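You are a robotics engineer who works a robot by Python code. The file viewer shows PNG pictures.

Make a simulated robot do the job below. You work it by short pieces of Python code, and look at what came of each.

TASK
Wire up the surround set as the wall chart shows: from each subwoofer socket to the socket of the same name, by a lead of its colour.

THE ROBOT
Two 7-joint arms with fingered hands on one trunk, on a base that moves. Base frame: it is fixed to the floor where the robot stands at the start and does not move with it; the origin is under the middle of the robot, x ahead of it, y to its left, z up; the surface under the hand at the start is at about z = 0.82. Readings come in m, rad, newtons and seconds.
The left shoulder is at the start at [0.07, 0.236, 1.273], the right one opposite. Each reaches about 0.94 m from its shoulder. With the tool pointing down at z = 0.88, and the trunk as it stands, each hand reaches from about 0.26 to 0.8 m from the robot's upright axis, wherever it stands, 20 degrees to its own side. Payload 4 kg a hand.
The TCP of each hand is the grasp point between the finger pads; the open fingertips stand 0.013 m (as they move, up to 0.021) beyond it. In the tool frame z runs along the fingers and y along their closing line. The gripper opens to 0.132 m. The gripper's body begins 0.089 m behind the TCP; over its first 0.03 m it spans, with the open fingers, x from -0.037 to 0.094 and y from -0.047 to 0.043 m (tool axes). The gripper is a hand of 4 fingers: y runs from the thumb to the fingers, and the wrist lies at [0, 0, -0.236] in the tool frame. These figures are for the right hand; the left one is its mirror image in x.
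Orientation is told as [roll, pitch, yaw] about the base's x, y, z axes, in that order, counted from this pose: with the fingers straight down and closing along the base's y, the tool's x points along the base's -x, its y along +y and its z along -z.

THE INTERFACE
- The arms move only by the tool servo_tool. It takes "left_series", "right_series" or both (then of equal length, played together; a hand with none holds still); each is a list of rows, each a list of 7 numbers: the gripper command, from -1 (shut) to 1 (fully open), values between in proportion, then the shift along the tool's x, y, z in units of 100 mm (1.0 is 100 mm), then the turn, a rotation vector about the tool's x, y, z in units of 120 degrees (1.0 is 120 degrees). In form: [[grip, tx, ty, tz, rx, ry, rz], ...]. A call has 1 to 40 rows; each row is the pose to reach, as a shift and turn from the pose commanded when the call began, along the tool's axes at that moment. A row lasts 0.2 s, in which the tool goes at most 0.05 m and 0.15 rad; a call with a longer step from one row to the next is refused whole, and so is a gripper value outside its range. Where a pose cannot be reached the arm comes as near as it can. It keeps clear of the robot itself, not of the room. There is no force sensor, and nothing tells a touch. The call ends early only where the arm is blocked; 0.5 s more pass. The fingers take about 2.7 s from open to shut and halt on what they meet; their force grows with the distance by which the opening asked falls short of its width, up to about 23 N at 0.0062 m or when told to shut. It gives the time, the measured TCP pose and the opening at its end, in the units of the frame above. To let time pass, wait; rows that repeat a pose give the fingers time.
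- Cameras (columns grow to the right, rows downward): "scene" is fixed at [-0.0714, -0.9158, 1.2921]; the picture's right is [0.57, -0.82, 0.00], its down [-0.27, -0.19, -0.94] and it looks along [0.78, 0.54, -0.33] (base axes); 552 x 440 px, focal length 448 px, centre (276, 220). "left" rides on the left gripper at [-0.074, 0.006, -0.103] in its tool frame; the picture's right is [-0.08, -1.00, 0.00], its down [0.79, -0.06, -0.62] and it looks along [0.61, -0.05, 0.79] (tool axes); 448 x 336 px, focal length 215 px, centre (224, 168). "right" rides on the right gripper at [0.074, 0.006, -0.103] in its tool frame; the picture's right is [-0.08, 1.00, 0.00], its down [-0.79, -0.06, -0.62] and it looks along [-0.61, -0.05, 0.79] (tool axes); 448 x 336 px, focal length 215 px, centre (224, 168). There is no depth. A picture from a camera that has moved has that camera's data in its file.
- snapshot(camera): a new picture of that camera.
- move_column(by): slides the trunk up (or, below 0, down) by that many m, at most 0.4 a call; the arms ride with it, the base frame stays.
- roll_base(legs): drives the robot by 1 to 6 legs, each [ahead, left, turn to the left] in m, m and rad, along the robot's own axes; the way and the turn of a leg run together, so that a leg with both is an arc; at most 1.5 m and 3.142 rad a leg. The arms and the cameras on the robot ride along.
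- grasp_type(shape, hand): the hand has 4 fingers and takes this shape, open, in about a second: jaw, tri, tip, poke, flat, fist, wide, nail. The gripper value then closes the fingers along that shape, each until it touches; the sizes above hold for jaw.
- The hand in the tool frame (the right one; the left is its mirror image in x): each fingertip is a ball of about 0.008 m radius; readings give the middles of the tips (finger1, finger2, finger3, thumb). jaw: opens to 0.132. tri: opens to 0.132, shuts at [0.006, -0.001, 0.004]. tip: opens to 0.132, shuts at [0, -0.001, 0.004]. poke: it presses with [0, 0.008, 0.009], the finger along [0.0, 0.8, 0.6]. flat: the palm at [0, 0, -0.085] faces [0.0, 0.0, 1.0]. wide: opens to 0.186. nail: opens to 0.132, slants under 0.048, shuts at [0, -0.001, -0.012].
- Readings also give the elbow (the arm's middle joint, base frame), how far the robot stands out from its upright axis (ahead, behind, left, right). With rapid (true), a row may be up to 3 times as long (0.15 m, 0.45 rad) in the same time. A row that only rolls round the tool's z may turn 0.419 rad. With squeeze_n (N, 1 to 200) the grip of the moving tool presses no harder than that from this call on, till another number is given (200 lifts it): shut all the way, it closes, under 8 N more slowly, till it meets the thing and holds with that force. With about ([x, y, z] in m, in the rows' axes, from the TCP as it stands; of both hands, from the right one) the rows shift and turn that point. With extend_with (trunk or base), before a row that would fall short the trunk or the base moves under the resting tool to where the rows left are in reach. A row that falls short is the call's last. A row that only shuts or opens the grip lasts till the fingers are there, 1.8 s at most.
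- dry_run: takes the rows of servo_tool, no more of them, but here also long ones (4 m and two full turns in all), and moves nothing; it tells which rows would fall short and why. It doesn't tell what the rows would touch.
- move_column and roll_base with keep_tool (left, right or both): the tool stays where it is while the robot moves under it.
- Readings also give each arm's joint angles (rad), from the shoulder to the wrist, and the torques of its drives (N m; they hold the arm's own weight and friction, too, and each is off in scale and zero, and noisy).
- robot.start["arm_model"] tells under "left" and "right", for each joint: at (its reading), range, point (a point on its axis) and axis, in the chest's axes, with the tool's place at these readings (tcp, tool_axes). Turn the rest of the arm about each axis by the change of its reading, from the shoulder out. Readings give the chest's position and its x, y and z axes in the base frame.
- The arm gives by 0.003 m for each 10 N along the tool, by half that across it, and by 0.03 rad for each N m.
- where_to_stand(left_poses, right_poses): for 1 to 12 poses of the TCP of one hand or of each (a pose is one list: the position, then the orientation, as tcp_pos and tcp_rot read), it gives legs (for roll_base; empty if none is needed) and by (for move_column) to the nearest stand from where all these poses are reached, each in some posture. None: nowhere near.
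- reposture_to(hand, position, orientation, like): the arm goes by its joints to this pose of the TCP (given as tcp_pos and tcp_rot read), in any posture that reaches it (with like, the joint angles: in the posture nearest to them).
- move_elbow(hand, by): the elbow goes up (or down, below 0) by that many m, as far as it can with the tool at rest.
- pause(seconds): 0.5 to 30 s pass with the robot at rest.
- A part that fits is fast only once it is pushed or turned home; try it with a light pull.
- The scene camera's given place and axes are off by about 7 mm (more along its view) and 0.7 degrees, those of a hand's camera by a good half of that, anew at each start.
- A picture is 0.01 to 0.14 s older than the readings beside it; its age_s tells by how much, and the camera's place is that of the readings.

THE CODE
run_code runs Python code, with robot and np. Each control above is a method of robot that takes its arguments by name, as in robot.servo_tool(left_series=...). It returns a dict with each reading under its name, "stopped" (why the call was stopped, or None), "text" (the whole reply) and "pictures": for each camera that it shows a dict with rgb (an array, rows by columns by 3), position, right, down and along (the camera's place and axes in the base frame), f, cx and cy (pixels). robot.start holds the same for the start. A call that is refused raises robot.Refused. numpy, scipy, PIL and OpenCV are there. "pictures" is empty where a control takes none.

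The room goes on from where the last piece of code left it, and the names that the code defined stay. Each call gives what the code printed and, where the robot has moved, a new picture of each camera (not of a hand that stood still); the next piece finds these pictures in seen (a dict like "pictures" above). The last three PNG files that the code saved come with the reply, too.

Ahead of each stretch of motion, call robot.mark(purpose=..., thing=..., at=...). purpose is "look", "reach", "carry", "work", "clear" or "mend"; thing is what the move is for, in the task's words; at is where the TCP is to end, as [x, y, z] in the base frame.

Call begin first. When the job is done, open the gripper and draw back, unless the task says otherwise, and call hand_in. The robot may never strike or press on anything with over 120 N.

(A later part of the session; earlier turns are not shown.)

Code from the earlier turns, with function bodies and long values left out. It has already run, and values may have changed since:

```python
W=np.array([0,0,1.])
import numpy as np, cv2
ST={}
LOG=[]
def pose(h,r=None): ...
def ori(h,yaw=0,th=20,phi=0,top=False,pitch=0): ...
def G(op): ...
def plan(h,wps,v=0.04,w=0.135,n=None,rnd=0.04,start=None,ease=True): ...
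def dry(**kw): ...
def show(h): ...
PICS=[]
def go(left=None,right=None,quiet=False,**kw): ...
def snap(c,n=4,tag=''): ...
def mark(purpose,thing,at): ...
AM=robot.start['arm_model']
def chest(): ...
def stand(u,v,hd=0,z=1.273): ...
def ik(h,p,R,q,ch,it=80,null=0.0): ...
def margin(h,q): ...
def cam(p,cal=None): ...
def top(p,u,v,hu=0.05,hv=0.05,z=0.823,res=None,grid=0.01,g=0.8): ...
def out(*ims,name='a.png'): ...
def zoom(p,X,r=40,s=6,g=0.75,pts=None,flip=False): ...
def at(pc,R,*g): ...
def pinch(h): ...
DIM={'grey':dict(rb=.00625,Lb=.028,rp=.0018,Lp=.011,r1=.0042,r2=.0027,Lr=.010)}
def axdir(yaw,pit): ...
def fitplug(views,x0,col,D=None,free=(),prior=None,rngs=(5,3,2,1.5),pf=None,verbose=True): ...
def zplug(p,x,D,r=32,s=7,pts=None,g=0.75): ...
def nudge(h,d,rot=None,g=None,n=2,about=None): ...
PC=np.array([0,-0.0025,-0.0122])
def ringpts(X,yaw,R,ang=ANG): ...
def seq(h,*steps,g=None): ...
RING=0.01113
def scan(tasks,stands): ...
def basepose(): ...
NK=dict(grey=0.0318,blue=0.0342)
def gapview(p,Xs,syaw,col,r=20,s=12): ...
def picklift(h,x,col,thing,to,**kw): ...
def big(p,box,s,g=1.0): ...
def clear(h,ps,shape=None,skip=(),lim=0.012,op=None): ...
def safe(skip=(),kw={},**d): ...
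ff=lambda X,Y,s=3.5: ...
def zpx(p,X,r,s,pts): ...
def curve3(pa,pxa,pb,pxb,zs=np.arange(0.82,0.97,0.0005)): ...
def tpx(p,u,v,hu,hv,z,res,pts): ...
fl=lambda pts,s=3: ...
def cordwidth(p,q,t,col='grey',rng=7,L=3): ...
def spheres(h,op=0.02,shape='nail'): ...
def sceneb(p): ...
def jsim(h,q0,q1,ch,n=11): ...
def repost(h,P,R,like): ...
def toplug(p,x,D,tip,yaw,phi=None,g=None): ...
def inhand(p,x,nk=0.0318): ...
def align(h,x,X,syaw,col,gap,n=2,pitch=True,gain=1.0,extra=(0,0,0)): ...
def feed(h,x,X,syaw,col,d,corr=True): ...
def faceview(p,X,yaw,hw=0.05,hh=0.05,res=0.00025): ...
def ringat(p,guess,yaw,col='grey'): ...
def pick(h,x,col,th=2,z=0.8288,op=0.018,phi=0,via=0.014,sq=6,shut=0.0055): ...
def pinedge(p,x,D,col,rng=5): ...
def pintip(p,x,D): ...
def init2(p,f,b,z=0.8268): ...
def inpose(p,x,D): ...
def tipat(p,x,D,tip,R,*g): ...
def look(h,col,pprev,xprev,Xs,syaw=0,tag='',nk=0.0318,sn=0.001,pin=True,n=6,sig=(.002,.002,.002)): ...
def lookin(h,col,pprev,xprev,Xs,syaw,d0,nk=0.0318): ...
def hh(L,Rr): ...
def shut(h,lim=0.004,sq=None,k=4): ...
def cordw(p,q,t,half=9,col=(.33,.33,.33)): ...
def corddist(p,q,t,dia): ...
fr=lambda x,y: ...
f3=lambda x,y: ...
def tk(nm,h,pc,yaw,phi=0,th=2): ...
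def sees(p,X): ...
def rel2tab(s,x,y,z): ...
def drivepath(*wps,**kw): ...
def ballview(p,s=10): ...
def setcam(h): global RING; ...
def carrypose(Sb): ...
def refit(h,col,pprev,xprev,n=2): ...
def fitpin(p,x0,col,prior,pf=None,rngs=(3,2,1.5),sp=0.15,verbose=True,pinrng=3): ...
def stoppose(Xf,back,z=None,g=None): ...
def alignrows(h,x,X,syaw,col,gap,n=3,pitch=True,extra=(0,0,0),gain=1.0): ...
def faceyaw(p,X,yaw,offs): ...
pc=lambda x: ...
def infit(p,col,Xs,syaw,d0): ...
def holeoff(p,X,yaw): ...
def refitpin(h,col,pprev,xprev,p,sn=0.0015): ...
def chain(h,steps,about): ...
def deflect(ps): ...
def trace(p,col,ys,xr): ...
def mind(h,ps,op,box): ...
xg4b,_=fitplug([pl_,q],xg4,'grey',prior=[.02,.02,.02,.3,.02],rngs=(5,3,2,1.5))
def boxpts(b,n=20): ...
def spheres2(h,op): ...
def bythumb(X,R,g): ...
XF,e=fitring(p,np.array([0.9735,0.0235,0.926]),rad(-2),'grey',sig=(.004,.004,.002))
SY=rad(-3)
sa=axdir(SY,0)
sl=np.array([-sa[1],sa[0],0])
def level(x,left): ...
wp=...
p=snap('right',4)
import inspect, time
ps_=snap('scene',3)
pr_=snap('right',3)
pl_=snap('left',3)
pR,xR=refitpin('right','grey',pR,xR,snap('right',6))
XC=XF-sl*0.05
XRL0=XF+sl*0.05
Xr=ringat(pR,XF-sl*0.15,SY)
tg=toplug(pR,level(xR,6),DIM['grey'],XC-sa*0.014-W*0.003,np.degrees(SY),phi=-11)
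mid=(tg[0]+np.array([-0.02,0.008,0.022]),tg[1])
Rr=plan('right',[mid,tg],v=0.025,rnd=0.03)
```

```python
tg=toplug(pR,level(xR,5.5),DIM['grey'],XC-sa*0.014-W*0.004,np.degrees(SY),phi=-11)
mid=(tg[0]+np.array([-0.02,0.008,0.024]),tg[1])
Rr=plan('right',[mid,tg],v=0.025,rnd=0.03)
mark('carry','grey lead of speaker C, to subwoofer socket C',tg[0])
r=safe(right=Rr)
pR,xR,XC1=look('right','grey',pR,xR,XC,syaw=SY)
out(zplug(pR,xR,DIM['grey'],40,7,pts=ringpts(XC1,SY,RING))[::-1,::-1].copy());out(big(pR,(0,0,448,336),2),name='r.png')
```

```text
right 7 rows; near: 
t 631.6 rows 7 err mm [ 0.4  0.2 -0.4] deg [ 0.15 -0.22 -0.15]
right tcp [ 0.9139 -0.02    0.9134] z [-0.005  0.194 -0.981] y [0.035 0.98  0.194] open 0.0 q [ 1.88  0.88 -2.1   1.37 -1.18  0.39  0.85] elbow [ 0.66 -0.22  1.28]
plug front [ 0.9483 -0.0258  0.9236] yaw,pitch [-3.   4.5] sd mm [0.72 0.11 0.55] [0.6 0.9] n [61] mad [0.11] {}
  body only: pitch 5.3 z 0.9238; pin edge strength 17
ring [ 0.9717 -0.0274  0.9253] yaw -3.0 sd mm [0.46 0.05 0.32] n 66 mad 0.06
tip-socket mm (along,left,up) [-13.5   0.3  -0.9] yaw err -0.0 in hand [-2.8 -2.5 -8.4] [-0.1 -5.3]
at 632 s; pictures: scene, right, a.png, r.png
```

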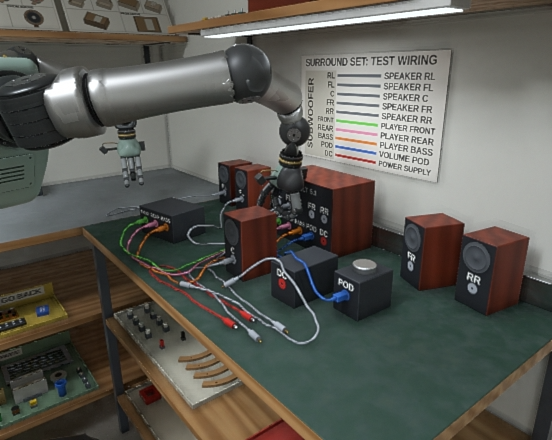

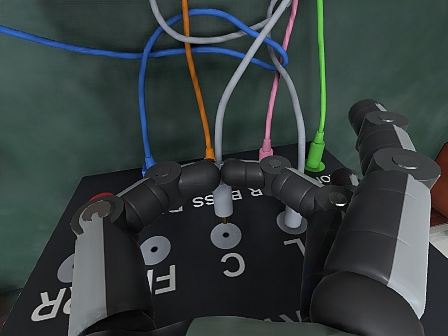

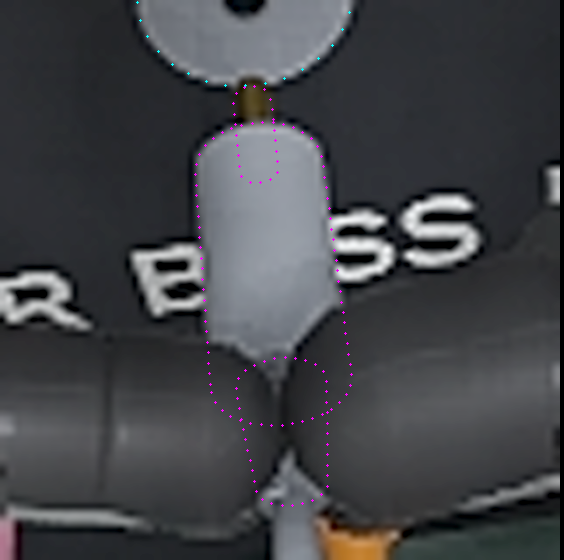

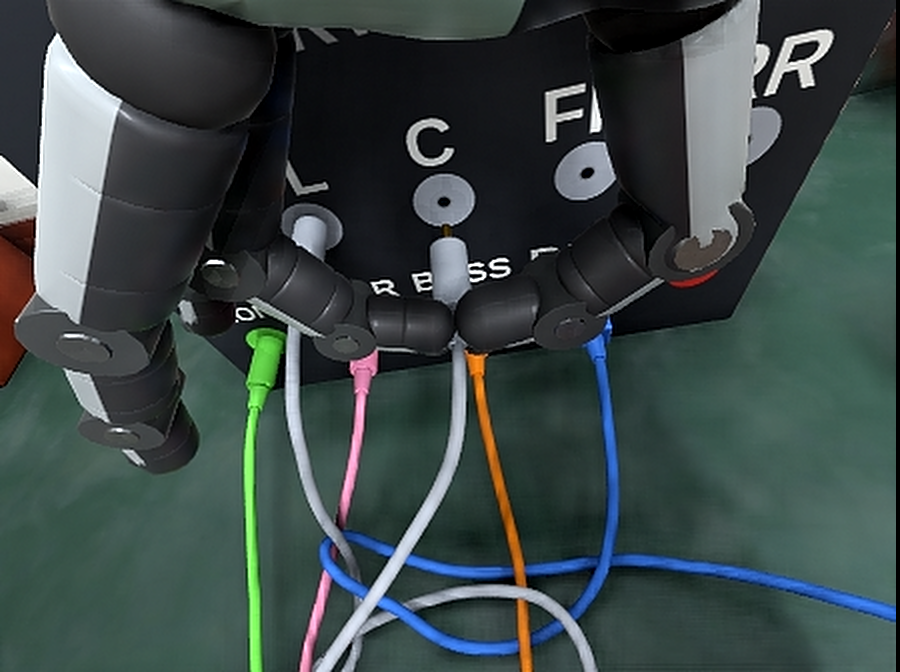

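```python
XC=XC1.copy()
mark('work','grey plug into subwoofer socket C',pose('right')[0]+sa*0.025)
r=go(right=nudge('right',sa*0.0105-sl*0.0003+W*0.0008,n=2),quiet=True)
pR,xR,XC1=look('right','grey',pR,xR,XC,syaw=SY,pin=False)
out(zplug(pR,xR,DIM['grey'],30,10,pts=ringpts(XC1,SY,RING))[::-1,::-1].copy(),zoom(pR,XC1,16,18,flip=True))
```

```text
plug front [ 0.9584 -0.0277  0.9247] yaw,pitch [-3.6  3. ] sd mm [0.83 0.12 0.79] [0.7 2.4] n [62] mad [0.12] {}
ring [ 0.97   -0.0282  0.9258] yaw -3.0 sd mm [0.49 0.06 0.36] n 55 mad 0.07
tip-socket mm (along,left,up) [-1.6 -0.2 -0.6] yaw err -0.6 in hand [-2.6 -4.1 -9. ] [-0.9 -4. ]
at 632 s; pictures: scene, right, a.png
```

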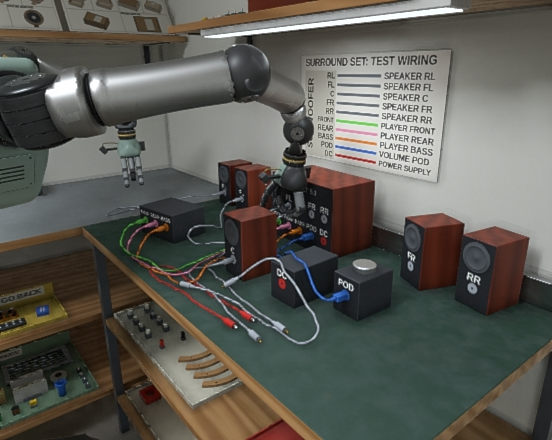

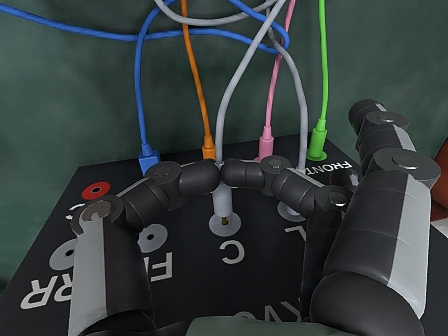

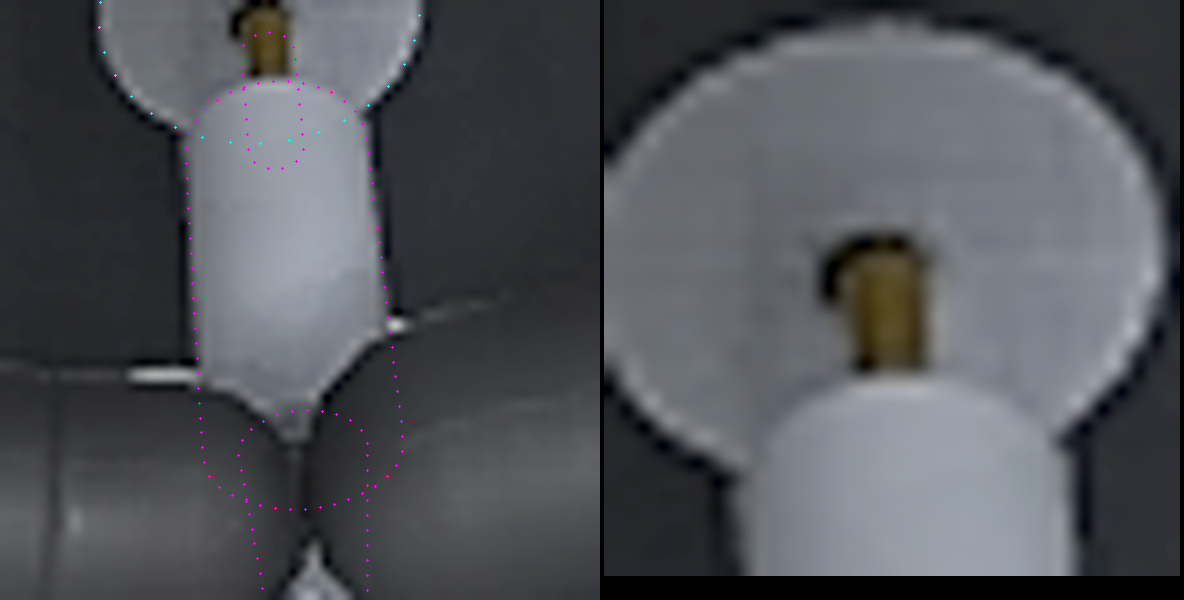

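```python
r=robot.snapshot(camera='right');print([k for k in r.keys()]);print(pose('right')[0], LOG[-1][:900])
pR,xR,XC1=look('right','grey',pR,xR,XC,syaw=SY,pin=False)
for q in PICS[-3:]:
    print(q['cam'],q['id'],cam(q)[0],q['pose'][0],q['pose'][1].T@(cam(q)[0]-q['pose'][0]))
out(zoom(PICS[-3],(224,205),36,8,flip=True),zoom(PICS[-1],(224,205),36,8,flip=True))
```

```text
['stopped', 'text', 'taken', 'pictures']
[ 0.9242 -0.0199  0.915 ] time: 632.4
left_tcp_pos: [0.9123, 0.3759, 0.9171]
left_tcp_rot: [-0.004, 0.034, 2.493]
left_opening: 0.0198
left_shape: nail
left_fingertips: [[-0.0231, 0.1014, -0.01], [0.0001, 0.0185, -0.0106], [0.0233, 0.1036, -0.0124], [0.0004, -0.0196, -0.0132]]
left_joint angles: [1.897, 0.499, -2.234, 1.215, -1.15, 0.431, 0.059]
left_joint torques: [22.66, -0.38, 5.8, -5.56, 0.26, 0.05, 0.22]
left_elbow: [0.6302, 0.4666, 1.3105]
right_tcp_pos: [0.878, -0.2892, 0.915]
right_tcp_rot: [0.195, 0.012, -0.33]
right_opening: 0.0
right_shape: nail
right_fingertips: [[0.023, 0.077, 0.0024], [-0.0004, 0.0059, -0.0107], [-0.0228, 0.077, 0.0045], [0.0, -0.0112, -0.0124]]
right_joint angles: [1.868, 0.853, -2.103, 1.304, -1.183, 0.41, 0.824]
right_joint torques: [20.81, -2.72, 7.84, -1.12, 0.25, 0.0, -0.01]
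right_elbow: [0.5755, -0.3933, 1.2811]
right joints allow a turn about the tool's z of: [2.269, -4.014]
plug front [ 0.9586 -0.0277  0.9246] yaw,pitch [-3.6  3. ] sd mm [0.83 0.12 0.79] [0.7 2.4] n [61] mad [0.15] {}
ring [ 0.97   -0.0282  0.9258] yaw -3.0 sd mm [0.49 0.06 0.36] n 55 mad 0.07
tip-socket mm (along,left,up) [-1.4 -0.2 -0.7] yaw err -0.6 in hand [-2.8 -4.1 -8.9] [-1.  -3.9]
right 445 [ 0.8421 -0.0321  1.0173] [ 0.9139 -0.02    0.9134] [ 0.0726  0.0057 -0.1039]
right 446 [ 0.8519 -0.0336  1.0194] [ 0.9242 -0.0199  0.915 ] [ 0.073   0.0042 -0.1047]
right 447 [ 0.8519 -0.0336  1.0194] [ 0.9242 -0.0199  0.915 ] [ 0.073   0.0042 -0.1047]
at 632 s; pictures: a.png
```

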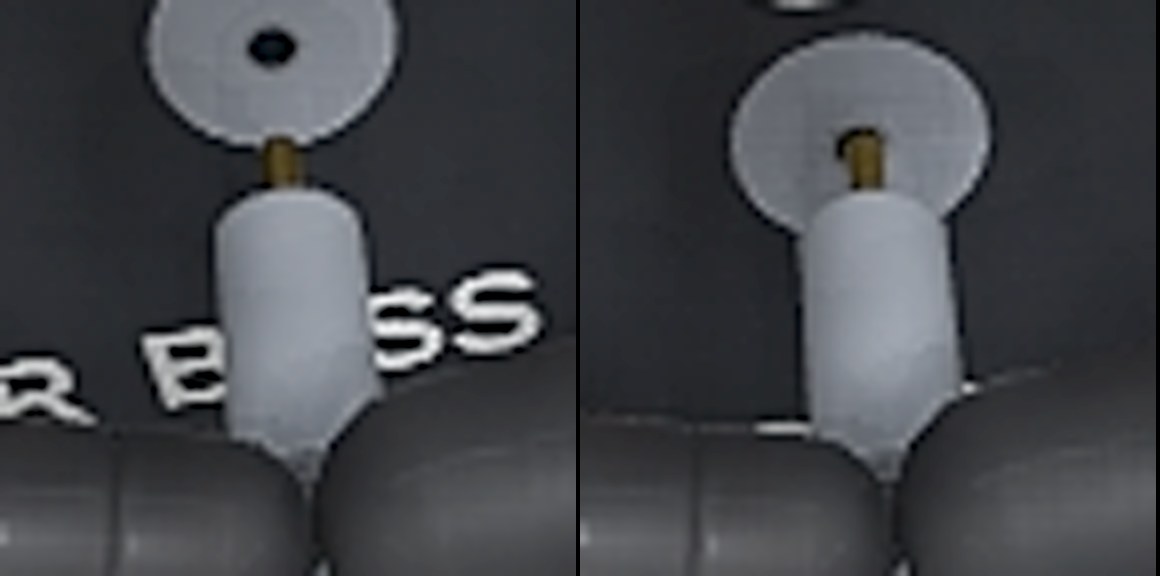

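```python
T0=LOG[-1]
r=go(right=seq('right',sl*0.0004+W*0.0003+sa*0.001,sl*0.0004+W*0.0003+sa*0.0055),quiet=True)
pR,xR,XC1=lookin('right','grey',pR,xR,XC,SY,0.003)
infit(pR,'grey',XC1,SY,0.003)
out(zplug(pR,xR,DIM['grey'],30,10,pts=ringpts(XC1,SY,RING))[::-1,::-1].copy(),zoom(pR,XC1,16,18,flip=True))
```

```text
depth 1.1 yaw err -1.0 pitch 5.3 in hand [-2.7 -2.6 -8. ] [-0.9 -6.6] socket [ 0.971  -0.0264  0.9251] moved [-0.6  0.9 -0.2] open 0.0
force on hand [-3.4 -0.3  0.6] resid [-0.5 -0.4  0.1 -1.6 -0.1  0.6 -0.1]
448 depth 1.4 yaw -1.3 pitch 7.2 ring [ 0.971  -0.0264  0.9251] pinch-ring [-42.   -0.5   1.5] hand yaw -1.8
at 633 s; pictures: scene, right, a.png
```

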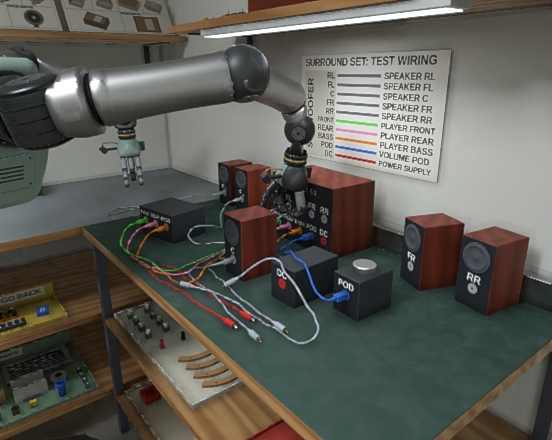

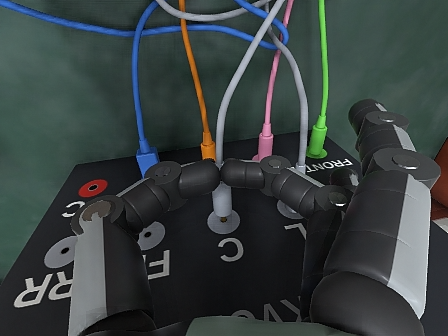

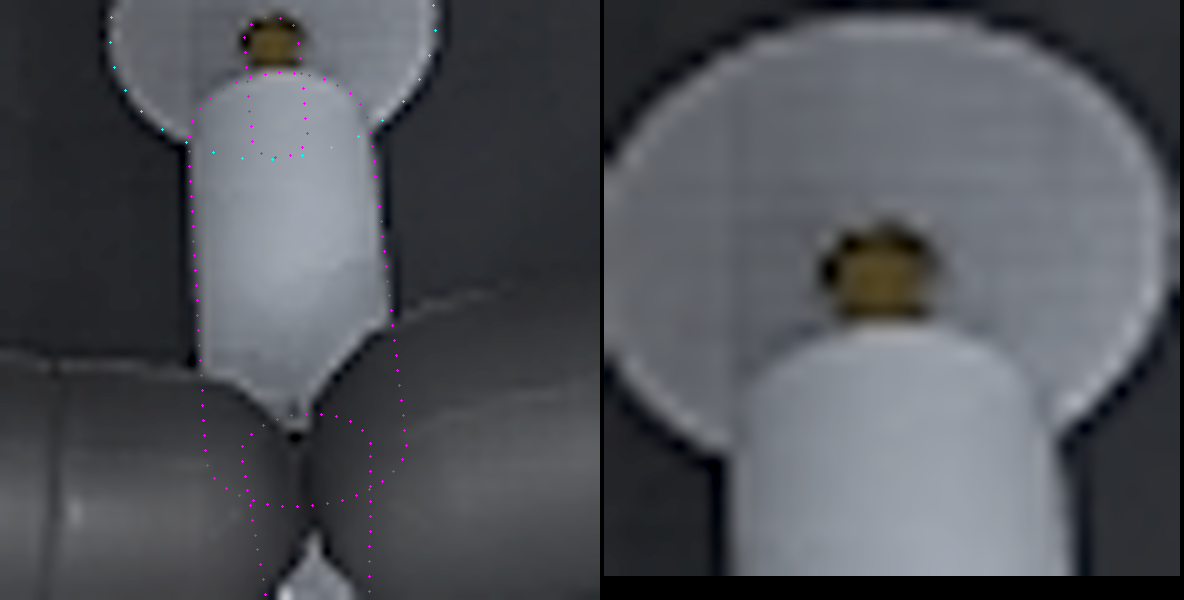

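```python
ab=pinch('right')
r=go(right=chain('right',[(W*0.002+sa*0.001,-sl*2),(W*0.004+sa*0.003,-sl*4),(W*0.0042+sa*0.006,-sl*4.5)],ab),quiet=True)
pR,xR,XC1=lookin('right','grey',pR,xR,XC,SY,0.005)
infit(pR,'grey',XC1,SY,0.005);show('right')
out(zplug(pR,xR,DIM['grey'],30,10,pts=ringpts(XC1,SY,RING))[::-1,::-1].copy(),zoom(pR,XC1,16,18,flip=True))
```

```text
depth 4.4 yaw err -0.5 pitch 3.0 in hand [-1.1 -3.1 -6. ] [-1.9 -0.1] socket [ 0.9701 -0.0261  0.9256] moved [-1.6  1.2  0.3] open 0.0
force on hand [-9.  -0.2 -1.8] resid [-0.6 -0.6  0.9  0.2 -0.3 -0.4  0.6]
449 depth 4.5 yaw -0.6 pitch 4.3 ring [ 0.9701 -0.0261  0.9256] pinch-ring [-38.6  -1.1   3.7] hand yaw -1.6
right tcp [ 0.9321 -0.0197  0.9182] z [ 0.061  0.184 -0.981] y [0.016 0.982 0.186] open 0.0 q [ 1.87  0.88 -2.09  1.35 -1.15  0.34  0.84] elbow [ 0.66 -0.21  1.28]
at 634 s; pictures: scene, right, a.png
```

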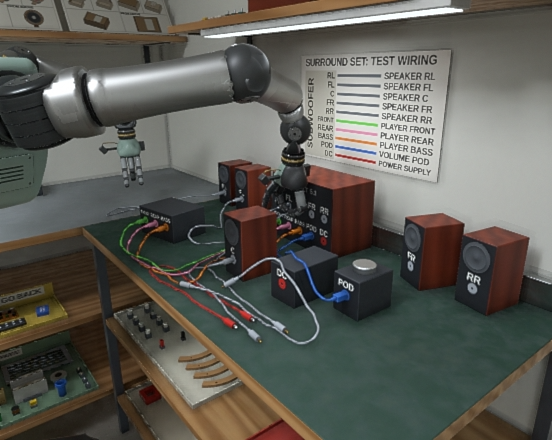

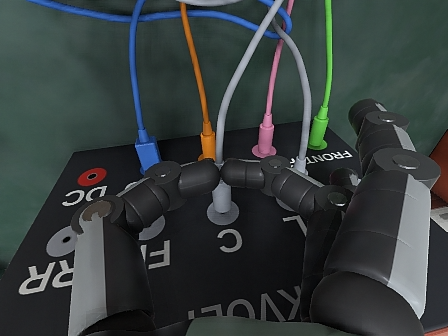

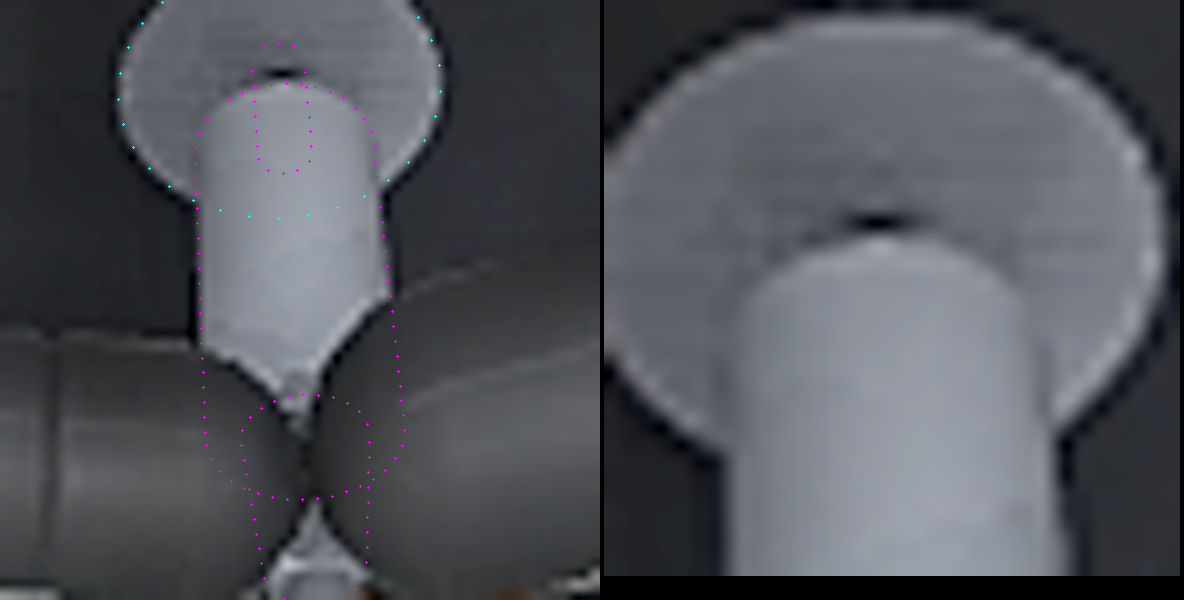

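```python
ab=pinch('right')
r=go(right=chain('right',[(W*0.0006+sa*0.004,-sl*1.2),(W*0.001+sa*0.008,-sl*2.4),(W*0.001+sa*0.0112,-sl*3)],ab),quiet=True)
pR,xR,XC1=lookin('right','grey',pR,xR,XC,SY,0.009)
infit(pR,'grey',XC1,SY,0.009);show('right')
out(zplug(pR,xR,DIM['grey'],30,10,pts=ringpts(XC1,SY,RING))[::-1,::-1].copy(),gapview(pR,XC1,SY,'grey')[::-1,::-1].copy())
```

```text
depth 9.5 yaw err -0.0 pitch 1.6 in hand [-0.5 -3.7 -6.1] [-1.9  3.6] socket [ 0.9704 -0.0274  0.9245] moved [-1.3 -0.  -0.8] open 0.0
force on hand [-24.3  -1.3   0.6] resid [-1.2 -1.3  1.3 -1.1 -0.8 -0.3 -1.1]
450 depth 9.3 yaw 0.3 pitch 0.0 ring [ 0.9704 -0.0274  0.9245] pinch-ring [-33.9  -1.5   4.4] hand yaw -1.9
right tcp [ 0.9383 -0.021   0.9181] z [ 0.101  0.185 -0.978] y [0.014 0.982 0.187] open 0.0 q [ 1.87  0.89 -2.08  1.37 -1.12  0.3   0.84] elbow [ 0.66 -0.22  1.28]
at 635 s; pictures: scene, right, a.png
```

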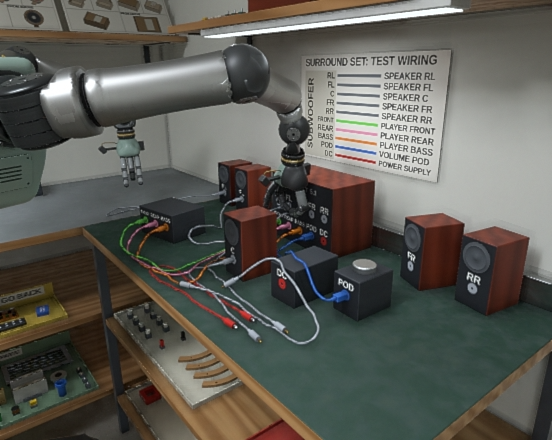

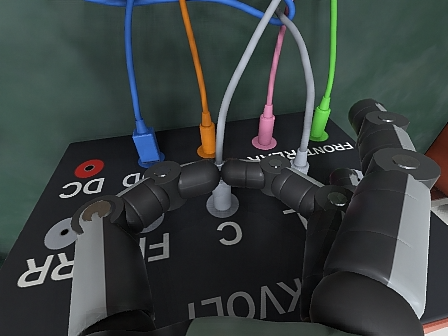

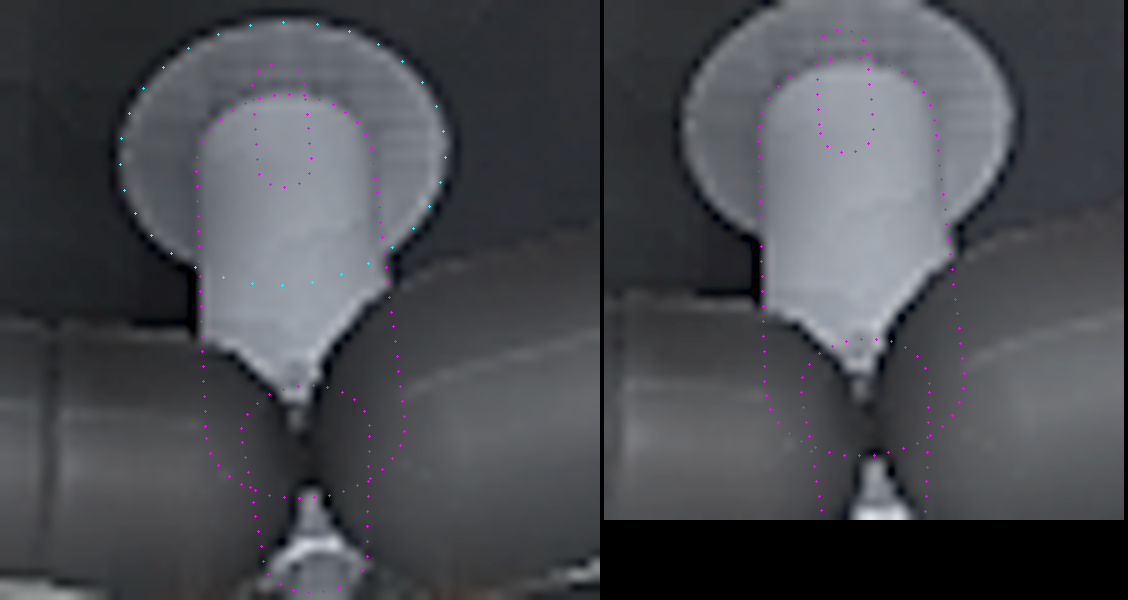

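```python
r=go(right=seq('right',-sa*0.007,-sa*0.0128),quiet=True)
pR,xR,XC2=lookin('right','grey',pR,xR,XC1,SY,0.0095)
infit(pR,'grey',XC2,SY,0.0095)
out(zplug(pR,xR,DIM['grey'],30,10,pts=ringpts(XC2,SY,RING))[::-1,::-1].copy(),gapview(pR,XC2,SY,'grey')[::-1,::-1].copy())
```

```text
depth 9.5 yaw err -1.3 pitch 0.3 in hand [-2.4 -1.7 -6.9] [-3.6  5.5] socket [ 0.9708 -0.0262  0.9257] moved [0.4 1.2 1.2] open 0.0
force on hand [ 2.3 -1.5 -2.1] resid [-2.  -0.5  2.3 -1.  -0.4  0.   1.2]
451 depth 9.7 yaw -1.8 pitch 2.4 ring [ 0.9708 -0.0262  0.9257] pinch-ring [-34.3  -0.2   5.4] hand yaw -1.9
at 636 s; pictures: scene, a.png
```

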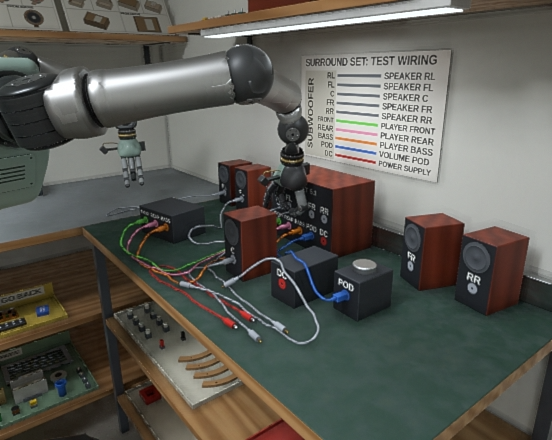

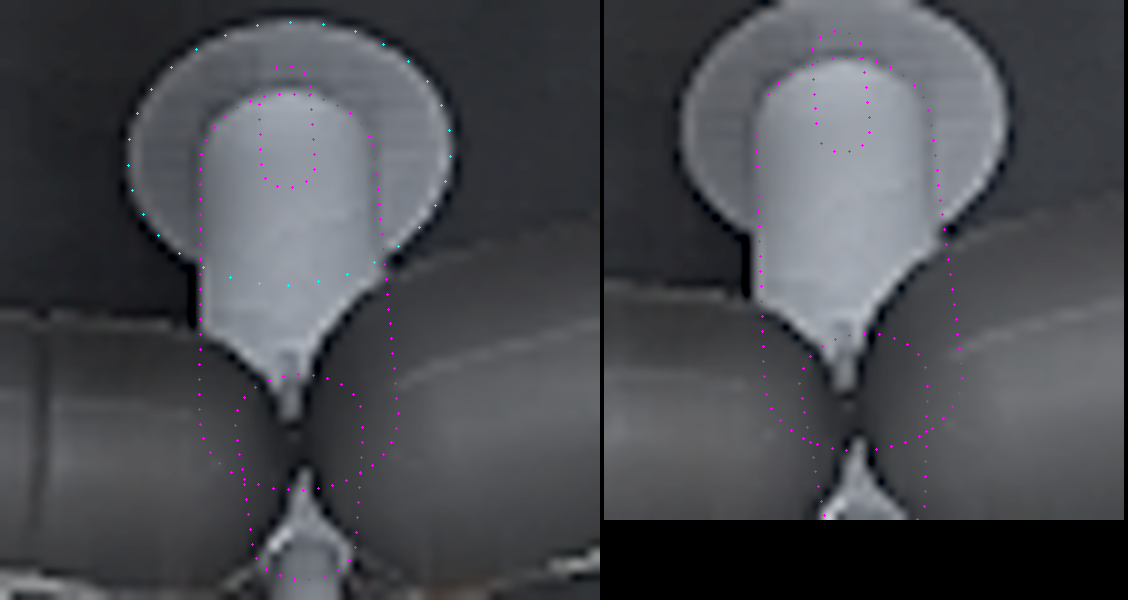

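```python
XC=XC2.copy()
p0,R0=pose('right');zt=R0[:,2];g=G(0.021)
tgt=np.array([0.73,0.075,1.07]);Rt=ori('right',20,3,0)
ps=[(p0,R0,g)]+[(a,b,g) for a,b,c in plan('right',[(p0-zt*0.028-sa*0.010,R0),(np.array([0.875,-0.01,1.005]),R0),(np.array([0.80,0.03,1.04]),ori('right',10,3,-4)),(tgt,Rt)],v=0.035,rnd=0.03)]
print(clear('right',ps),dry(right=ps)[:200]);print(hh([pose('left')],ps))
for s in [(0.222,0.06,0,1.15),(0.222,0.06,0,1.18),(0.222,0.08,0,1.15),(0.222,0.10,0,1.15),(0.222,0.10,5,1.15),(0.222,0.04,0,1.15),(0.222,0.157,17.7,1.15),(0.222,0.157,17.7,1.22)]:
    scan([tk('pick','left',(0.881,0.621,0.8288),9,0,6),tk('lift','left',(0.86,0.60,1.0),5,0,3),tk('mid','left',(0.84,0.3,1.02),0,8,3),tk('RL','left',(0.93,0.075,0.928),-3,16,0),tk('RL2','left',(0.945,0.075,0.928),-3,16,7)],[s])
```

```text
right 11 rows; near: sub-spare 10mm@0, sub-palm 11mm@0
True every row is in reach
right fingertips at the last pose, as now bent (base frame): [[0.691, -0.065, 1.066], [0.717, -0.135, 1.08], [0.737, -0.063, 1.067], [0.718, -0.152, 1.082]]
hands apart 0.363 at row 10 (spare-spare)
0.36323447862837416
                           pick   lift    mid     RL    RL2
 0.22  0.06    0  1.15      0.26  -0.04   0.17   0.18   0.36
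                           pick   lift    mid     RL    RL2
 0.22  0.06    0  1.18      0.26   0.05   0.18   0.21   0.36
                           pick   lift    mid     RL    RL2
 0.22  0.08    0  1.15      0.19   0.00   0.18   0.14   0.30
                           pick   lift    mid     RL    RL2
 0.22  0.10    0  1.15      0.16   0.06   0.19   0.09   0.24
                           pick   lift    mid     RL    RL2
 0.22  0.10    5  1.15      0.27   0.00   0.22  -0.12   0.07
                           pick   lift    mid     RL    RL2
 0.22  0.04    0  1.15      0.05  -0.39   0.15   0.22   0.34
                           pick   lift    mid     RL    RL2
 0.22  0.16   17  1.15     -0.15  -0.27   0.23  -0.87  -0.82
                           pick   lift    mid     RL    RL2
 0.22  0.16   17  1.22     -0.19  -0.09   0.28  -0.91  -0.86
at 636 s; pictures: scene
```

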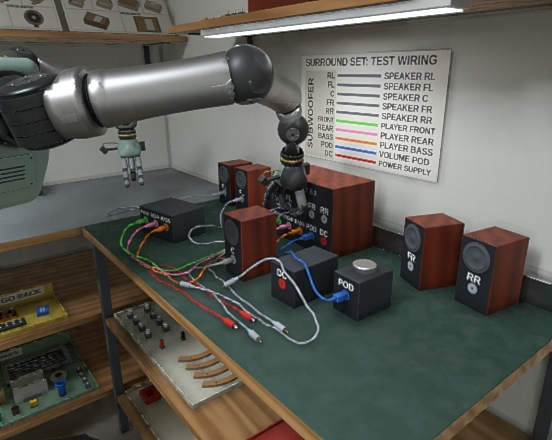

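```python
mark('clear','grey plug in subwoofer socket C',tgt)
r=safe(right=ps)
for s in [(0.222,0.06,0,1.22),(0.222,0.07,0,1.22),(0.222,0.07,0,1.20),(0.222,0.08,0,1.22),(0.222,0.07,2,1.22),(0.222,0.08,-2,1.22)]:
    scan([tk('pick','left',(0.881,0.621,0.8288),9,0,6),tk('lift','left',(0.85,0.55,0.98),5,0,3),tk('mid','left',(0.84,0.3,1.02),0,8,3),tk('RL','left',(0.93,0.075,0.928),-3,16,0),tk('RL2','left',(0.945,0.075,0.928),-3,16,7)],[s])
pr_=snap('right',4);out(big(pr_,(0,0,448,336),2),name='r.png');print(ST['chest position'])
```

```text
right 11 rows; near: sub-spare 10mm@0, sub-palm 11mm@0
t 639.1 rows 11 err mm [-3.4  1.2 -0.6] deg [-0.22 -0.24 -0.04]
right tcp [0.7266 0.0762 1.0694] z [ 0.053  0.014 -0.998] y [-0.341  0.94  -0.005] open 0.0208 q [ 2.44  0.76 -2.14  2.13 -1.3   0.49  1.24] elbow [ 0.61 -0.2   1.42]
                           pick   lift    mid     RL    RL2
 0.22  0.06    0  1.22      0.19   0.07   0.20   0.22   0.36
                           pick   lift    mid     RL    RL2
 0.22  0.07    0  1.22      0.30   0.08   0.21   0.19   0.33
                           pick   lift    mid     RL    RL2
 0.22  0.07    0  1.20      0.34   0.06   0.20   0.19   0.33
                           pick   lift    mid     RL    RL2
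 0.22  0.08    0  1.22      0.35   0.08   0.21   0.16   0.30
                           pick   lift    mid     RL    RL2
 0.22  0.07    2  1.22      0.16   0.08   0.22   0.09   0.25
                           pick   lift    mid     RL    RL2
 0.22  0.08   -2  1.22      0.28   0.07   0.20   0.27   0.36
[0.2627, 0.0819, 1.2242]
at 639 s; pictures: scene, right, r.png
```

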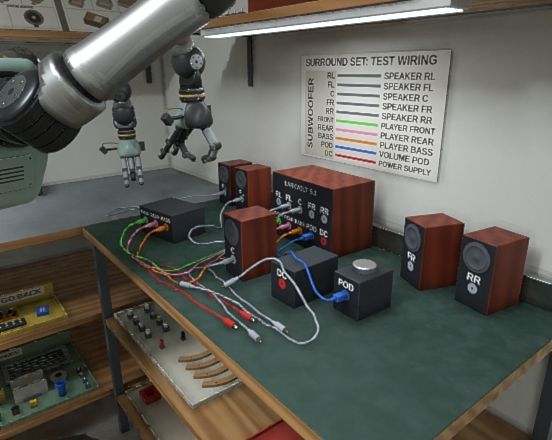

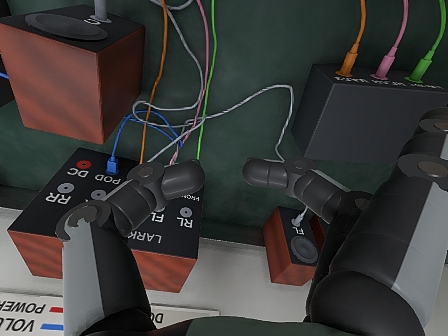

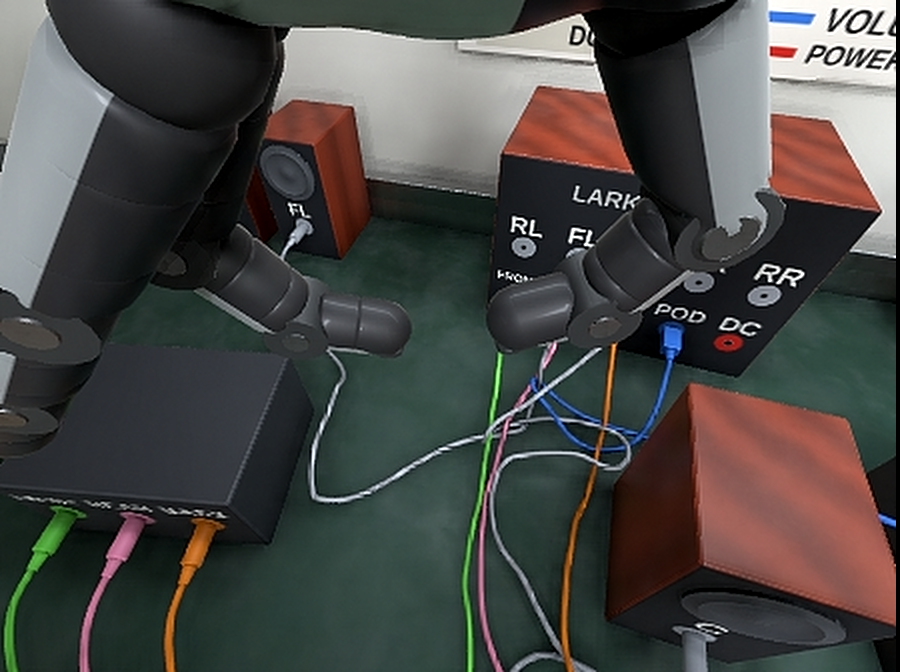

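```python
pl,Rl=pose('left');q=np.array(ST['left_joint angles']);b0=np.array(basepose())
for tgtb in [(0.222,0.078,-1)]:
    q=np.array(ST['left_joint angles'])
    for f in np.linspace(0,1,6):
        b=b0*(1-f)+np.array(tgtb)*f;b[0]-=0.017*np.sin(np.pi*f)
        q,e,pts=ik('left',pl,Rl,q,stand(*b,1.224),null=0.3);print(b.round(3),q.round(2),round(e,4),round(margin('left',q),2),pts[3].round(2))
print(AM['left']['Rg'],chest())
print(xg4b)
```

```text
[ 0.223  0.157 17.745] [ 1.8   0.5  -2.06  1.11 -1.28  0.35 -0.04] 0.0001 0.18 [0.47 0.63 1.28]
[ 0.212  0.141 13.996] [ 1.8   0.59 -2.06  1.1  -1.3   0.33 -0.08] 0.0001 0.17 [0.47 0.62 1.28]
[ 0.206  0.125 10.247] [ 1.81  0.7  -2.06  1.1  -1.32  0.31 -0.12] 0.0001 0.15 [0.47 0.62 1.28]
[0.206 0.109 6.498] [ 1.82  0.82 -2.05  1.13 -1.34  0.28 -0.16] 0.0001 0.13 [0.47 0.61 1.27]
[0.212 0.094 2.749] [ 1.84  0.97 -2.04  1.19 -1.37  0.23 -0.19] 0.0001 0.1 [0.47 0.61 1.27]
[ 0.222  0.078 -1.   ] [ 1.86  1.12 -2.01  1.24 -1.41  0.18 -0.23] 0.0001 0.06 [0.47 0.61 1.26]
[[-1.1519  2.9671]
 [-0.4014  2.5656]
 [-2.5656  2.5656]
 [ 0.0349  2.5133]
 [-1.4661  1.4661]
 [-2.0071  2.0071]
 [-3.002   3.002 ]] (array([0.2273, 0.1551, 1.2242]), array([[ 0.9524, -0.3048,  0.0039],
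       [ 0.3048,  0.9524,  0.0011],
       [-0.004 ,  0.0002,  1.    ]]))
[ 0.9125  0.6259  0.826   0.155  -0.0029]
at 639 s; pictures: none, as the robot has not moved
```

```python
mark('reach','loose plug of the grey RL lead',(0.881,0.621,0.817))
r=drivepath((0.206,0.118,8.5),(0.222,0.078,-1),keep_tool='left')
show('left');show('right')
pl_=snap('left',6);pr_=snap('right',6)
out(big(pl_,(0,0,448,336),2),name='l.png');out(big(pr_,(0,0,448,336),2),name='r.png')
```

```text
base [ 0.223  0.076 -1.105] None t 643.0
left tcp [0.7609 0.6279 0.9179] z [ 0.032 -0.008 -0.999] y [-0.343 -0.939 -0.003] open 0.0198 q [ 2.08  1.09 -2.37  1.32 -1.26  0.3  -0.15] elbow [0.47 0.6  1.29]
right tcp [ 0.6742 -0.1576  1.0707] z [ 0.056 -0.002 -0.998] y [-0.024  1.    -0.003] open 0.0208 q [ 2.44  0.76 -2.14  2.13 -1.3   0.48  1.24] elbow [ 0.48 -0.39  1.42]
at 643 s; pictures: scene, right, l.png, r.png
```

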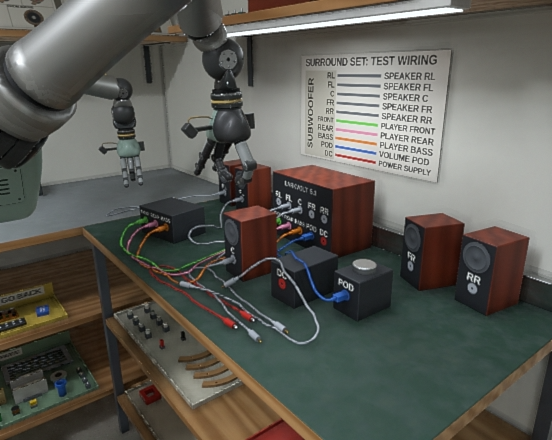

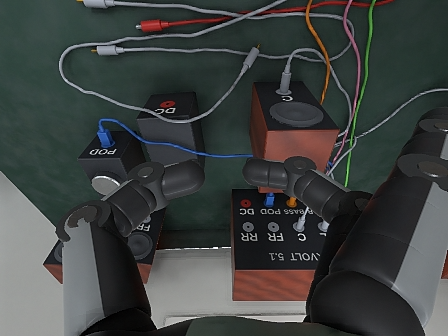

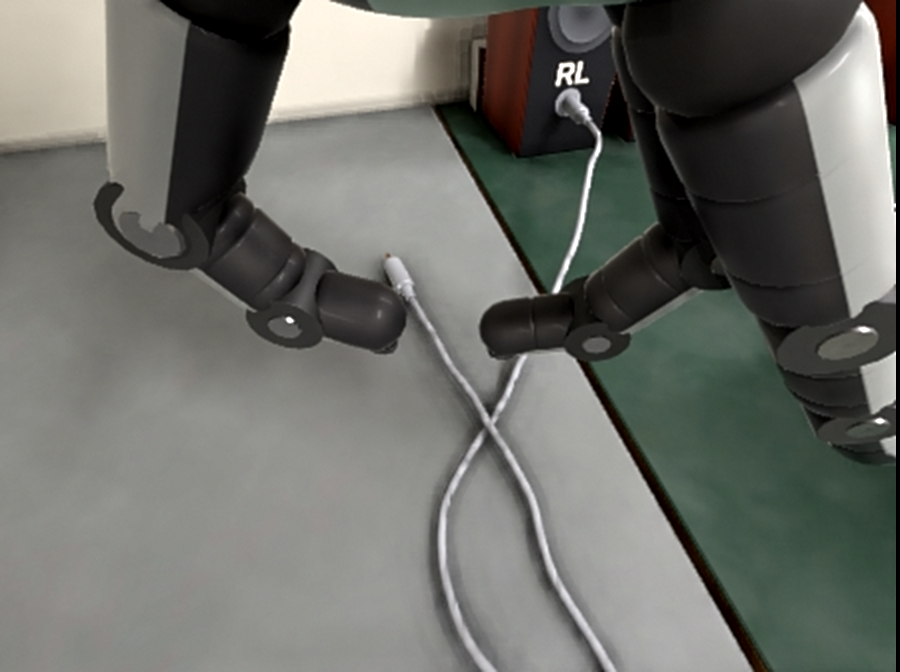

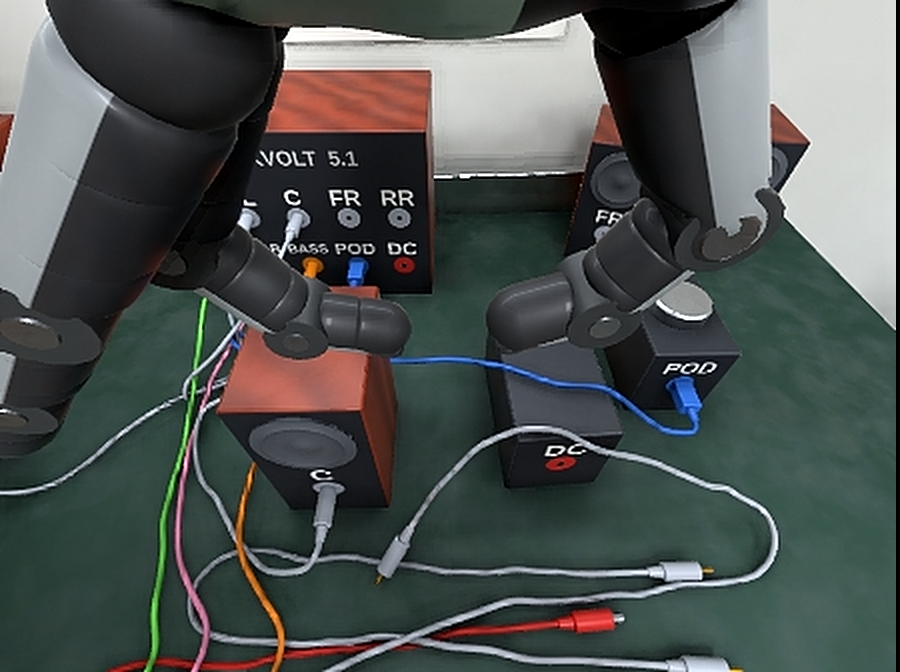

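```python
pHeap=pr_
setcam('left')
x,_=fitplug([pl_],xg4b+np.array([0,0.002,0,0,0]),'grey',prior=[.01,.01,.0003,.2,.01],rngs=(5,3,2,1.5))
a=axdir(x[3],0);gp=x[:3]-a*NK['grey'];gp[2]=0.8288
Rg=ori('left',np.degrees(x[3]),5,2)
L=plan('left',[at(gp+[-0.04,0.003,0.06],ori('left',0,4,1),G(0.02)),at(gp+[0,0,0.032],Rg,G(0.02))],v=0.03,rnd=0.04)
mark('reach','loose plug of the grey RL lead',at(gp,Rg)[0])
r=safe(left=L)
time.sleep(.4);pL=snap('left',6)
xL,_=fitplug([pL],x,'grey',prior=[.006,.006,.0003,.2,.01],rngs=(5,3,2,1.5))
out(zplug(pL,xL,DIM['grey'],40,7)[::-1,::-1].copy());print(pinch('left'),xL[:3]-axdir(xL[3],0)*0.0318)
```

```text
plug front [0.911  0.6235 0.826 ] yaw,pitch [ 7.8 -0.2] sd mm [0.77 0.29 0.3 ] [1.  0.6] n [39] mad [0.12] {}
left 7 rows; near: 
t 645.5 rows 7 err mm [-1.4  0.8 -1.4] deg [ 0.06 -0.04 -0.23]
left tcp [0.8796 0.6172 0.8473] z [ 0.092 -0.022 -0.996] y [ 0.132 -0.991  0.034] open 0.0198 q [ 1.6   0.7  -2.16  0.58 -1.14  0.5   0.16] elbow [0.58 0.51 1.22]
plug front [0.9102 0.6264 0.8259] yaw,pitch [ 8.9 -0.3] sd mm [0.33 0.12 0.28] [0.3 0.6] n [93] mad [0.15] {}
[0.8781 0.62   0.8594] [0.8787 0.6215 0.8259]
at 646 s; pictures: scene, left, a.png
```

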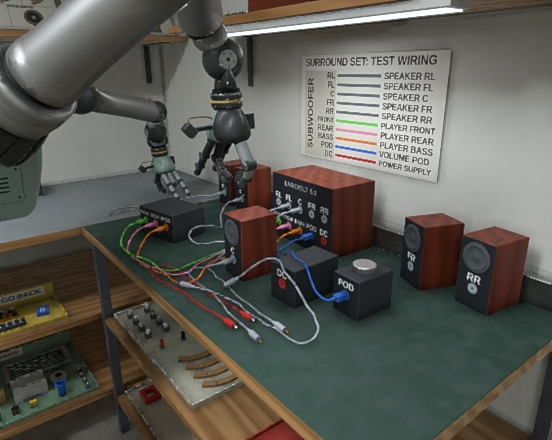

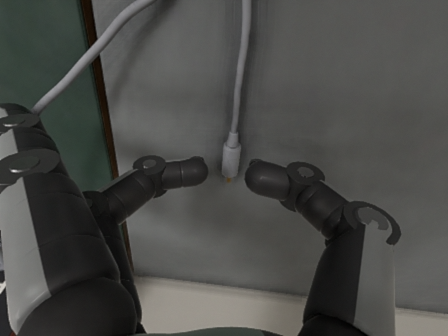

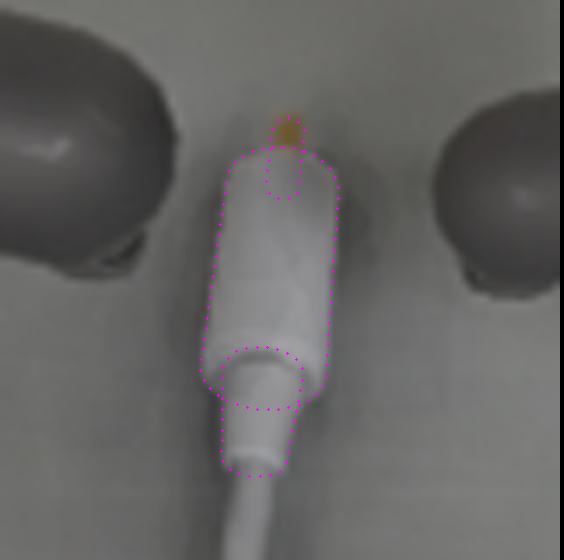

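```python
im=top(pl_,0.86,0.56,0.10,0.10,z=0.8225,grid=0.02)
def draw(im,u,v,hu,hv,P,col=(255,0,0)):
    H,Wd=im.shape[:2];res=max(hu,hv)/300
    for X in P: cv2.circle(im,(int(round((Wd-1)/2-(X[1]-v)/res)),int(round((H-1)/2-(X[0]-u)/res))),int(0.008/res),col,1)
    return im
a=axdir(xL[3],0);gp=xL[:3]-a*0.0318;gp[2]=0.8288
p,R=at(gp,ori('left',np.degrees(xL[3]),5,4))
tips=np.array([[-.023,.102,-.011],[.023,.102,-.011],[-.023,.077,.003],[.023,.077,.004]])
Pw=p+tips@R.T;print(Pw)
out(draw(im,0.86,0.56,0.1,0.1,Pw),draw(top(pL,0.86,0.56,0.10,0.10,z=0.8225,grid=0.02),0.86,0.56,0.1,0.1,Pw))
```

```text
[[0.8723 0.5148 0.8329]
 [0.9175 0.5221 0.8369]
 [0.8698 0.5387 0.8172]
 [0.9151 0.546  0.8202]]
at 646 s; pictures: a.png
```

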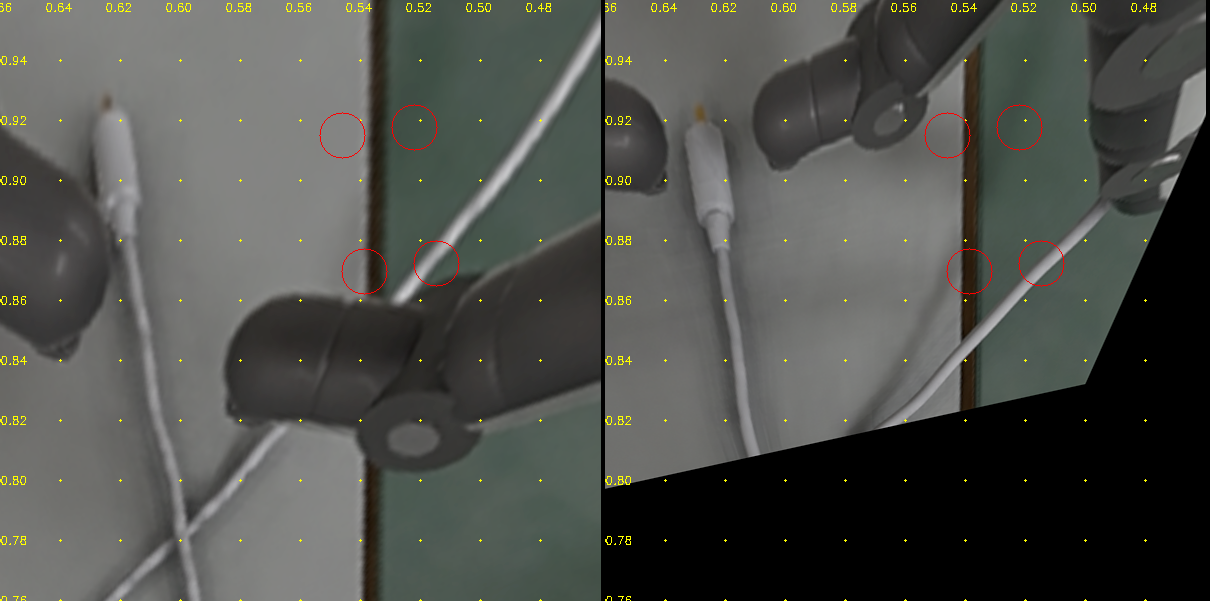

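```python
pL,xL2=picklift('left',xL,'grey','grey lead of speaker RL, to subwoofer socket RL',(0.92,0.075,0.915),th=5,phi=4,op=0.02)
print(inhand(pL,xL2));show('left')
```

```text
left 5 rows; near: bench-tip -1mm@4, bench-spare 5mm@4, bench-thumb 5mm@4
closed 0.0038 [[-0.0222, 0.0971, -0.0068], [-0.0001, 0.0076, -0.0117], [0.0233, 0.0934, -0.0036], [0.0003, -0.0127, -0.0132]] [0.8815 0.6198 0.8314]
plug front [0.9177 0.6256 0.8261] yaw,pitch [ 6.8 -0.3] sd mm [0.68 0.16 0.44] [0.5 0.6] n [56] mad [0.12] {}
plug front [0.9186 0.6267 0.8531] yaw,pitch [ 8.6 -0.8] sd mm [1.13 0.37 0.81] [1.1 2.7] n [25] mad [0.19] {}
open 0.0016 in-hand shift mm [1.1 0.9 2.3]
(array([  6. ,  -3.7, -12.7]), array([0.5, 5.9]))
left tcp [0.8831 0.6166 0.8407] z [ 0.099 -0.054 -0.994] y [ 0.159 -0.985  0.07 ] open 0.0016 q [ 1.56  0.65 -2.2   0.46 -1.13  0.61  0.15] elbow [0.59 0.49 1.21]
at 650 s; pictures: scene, left, a.png
```

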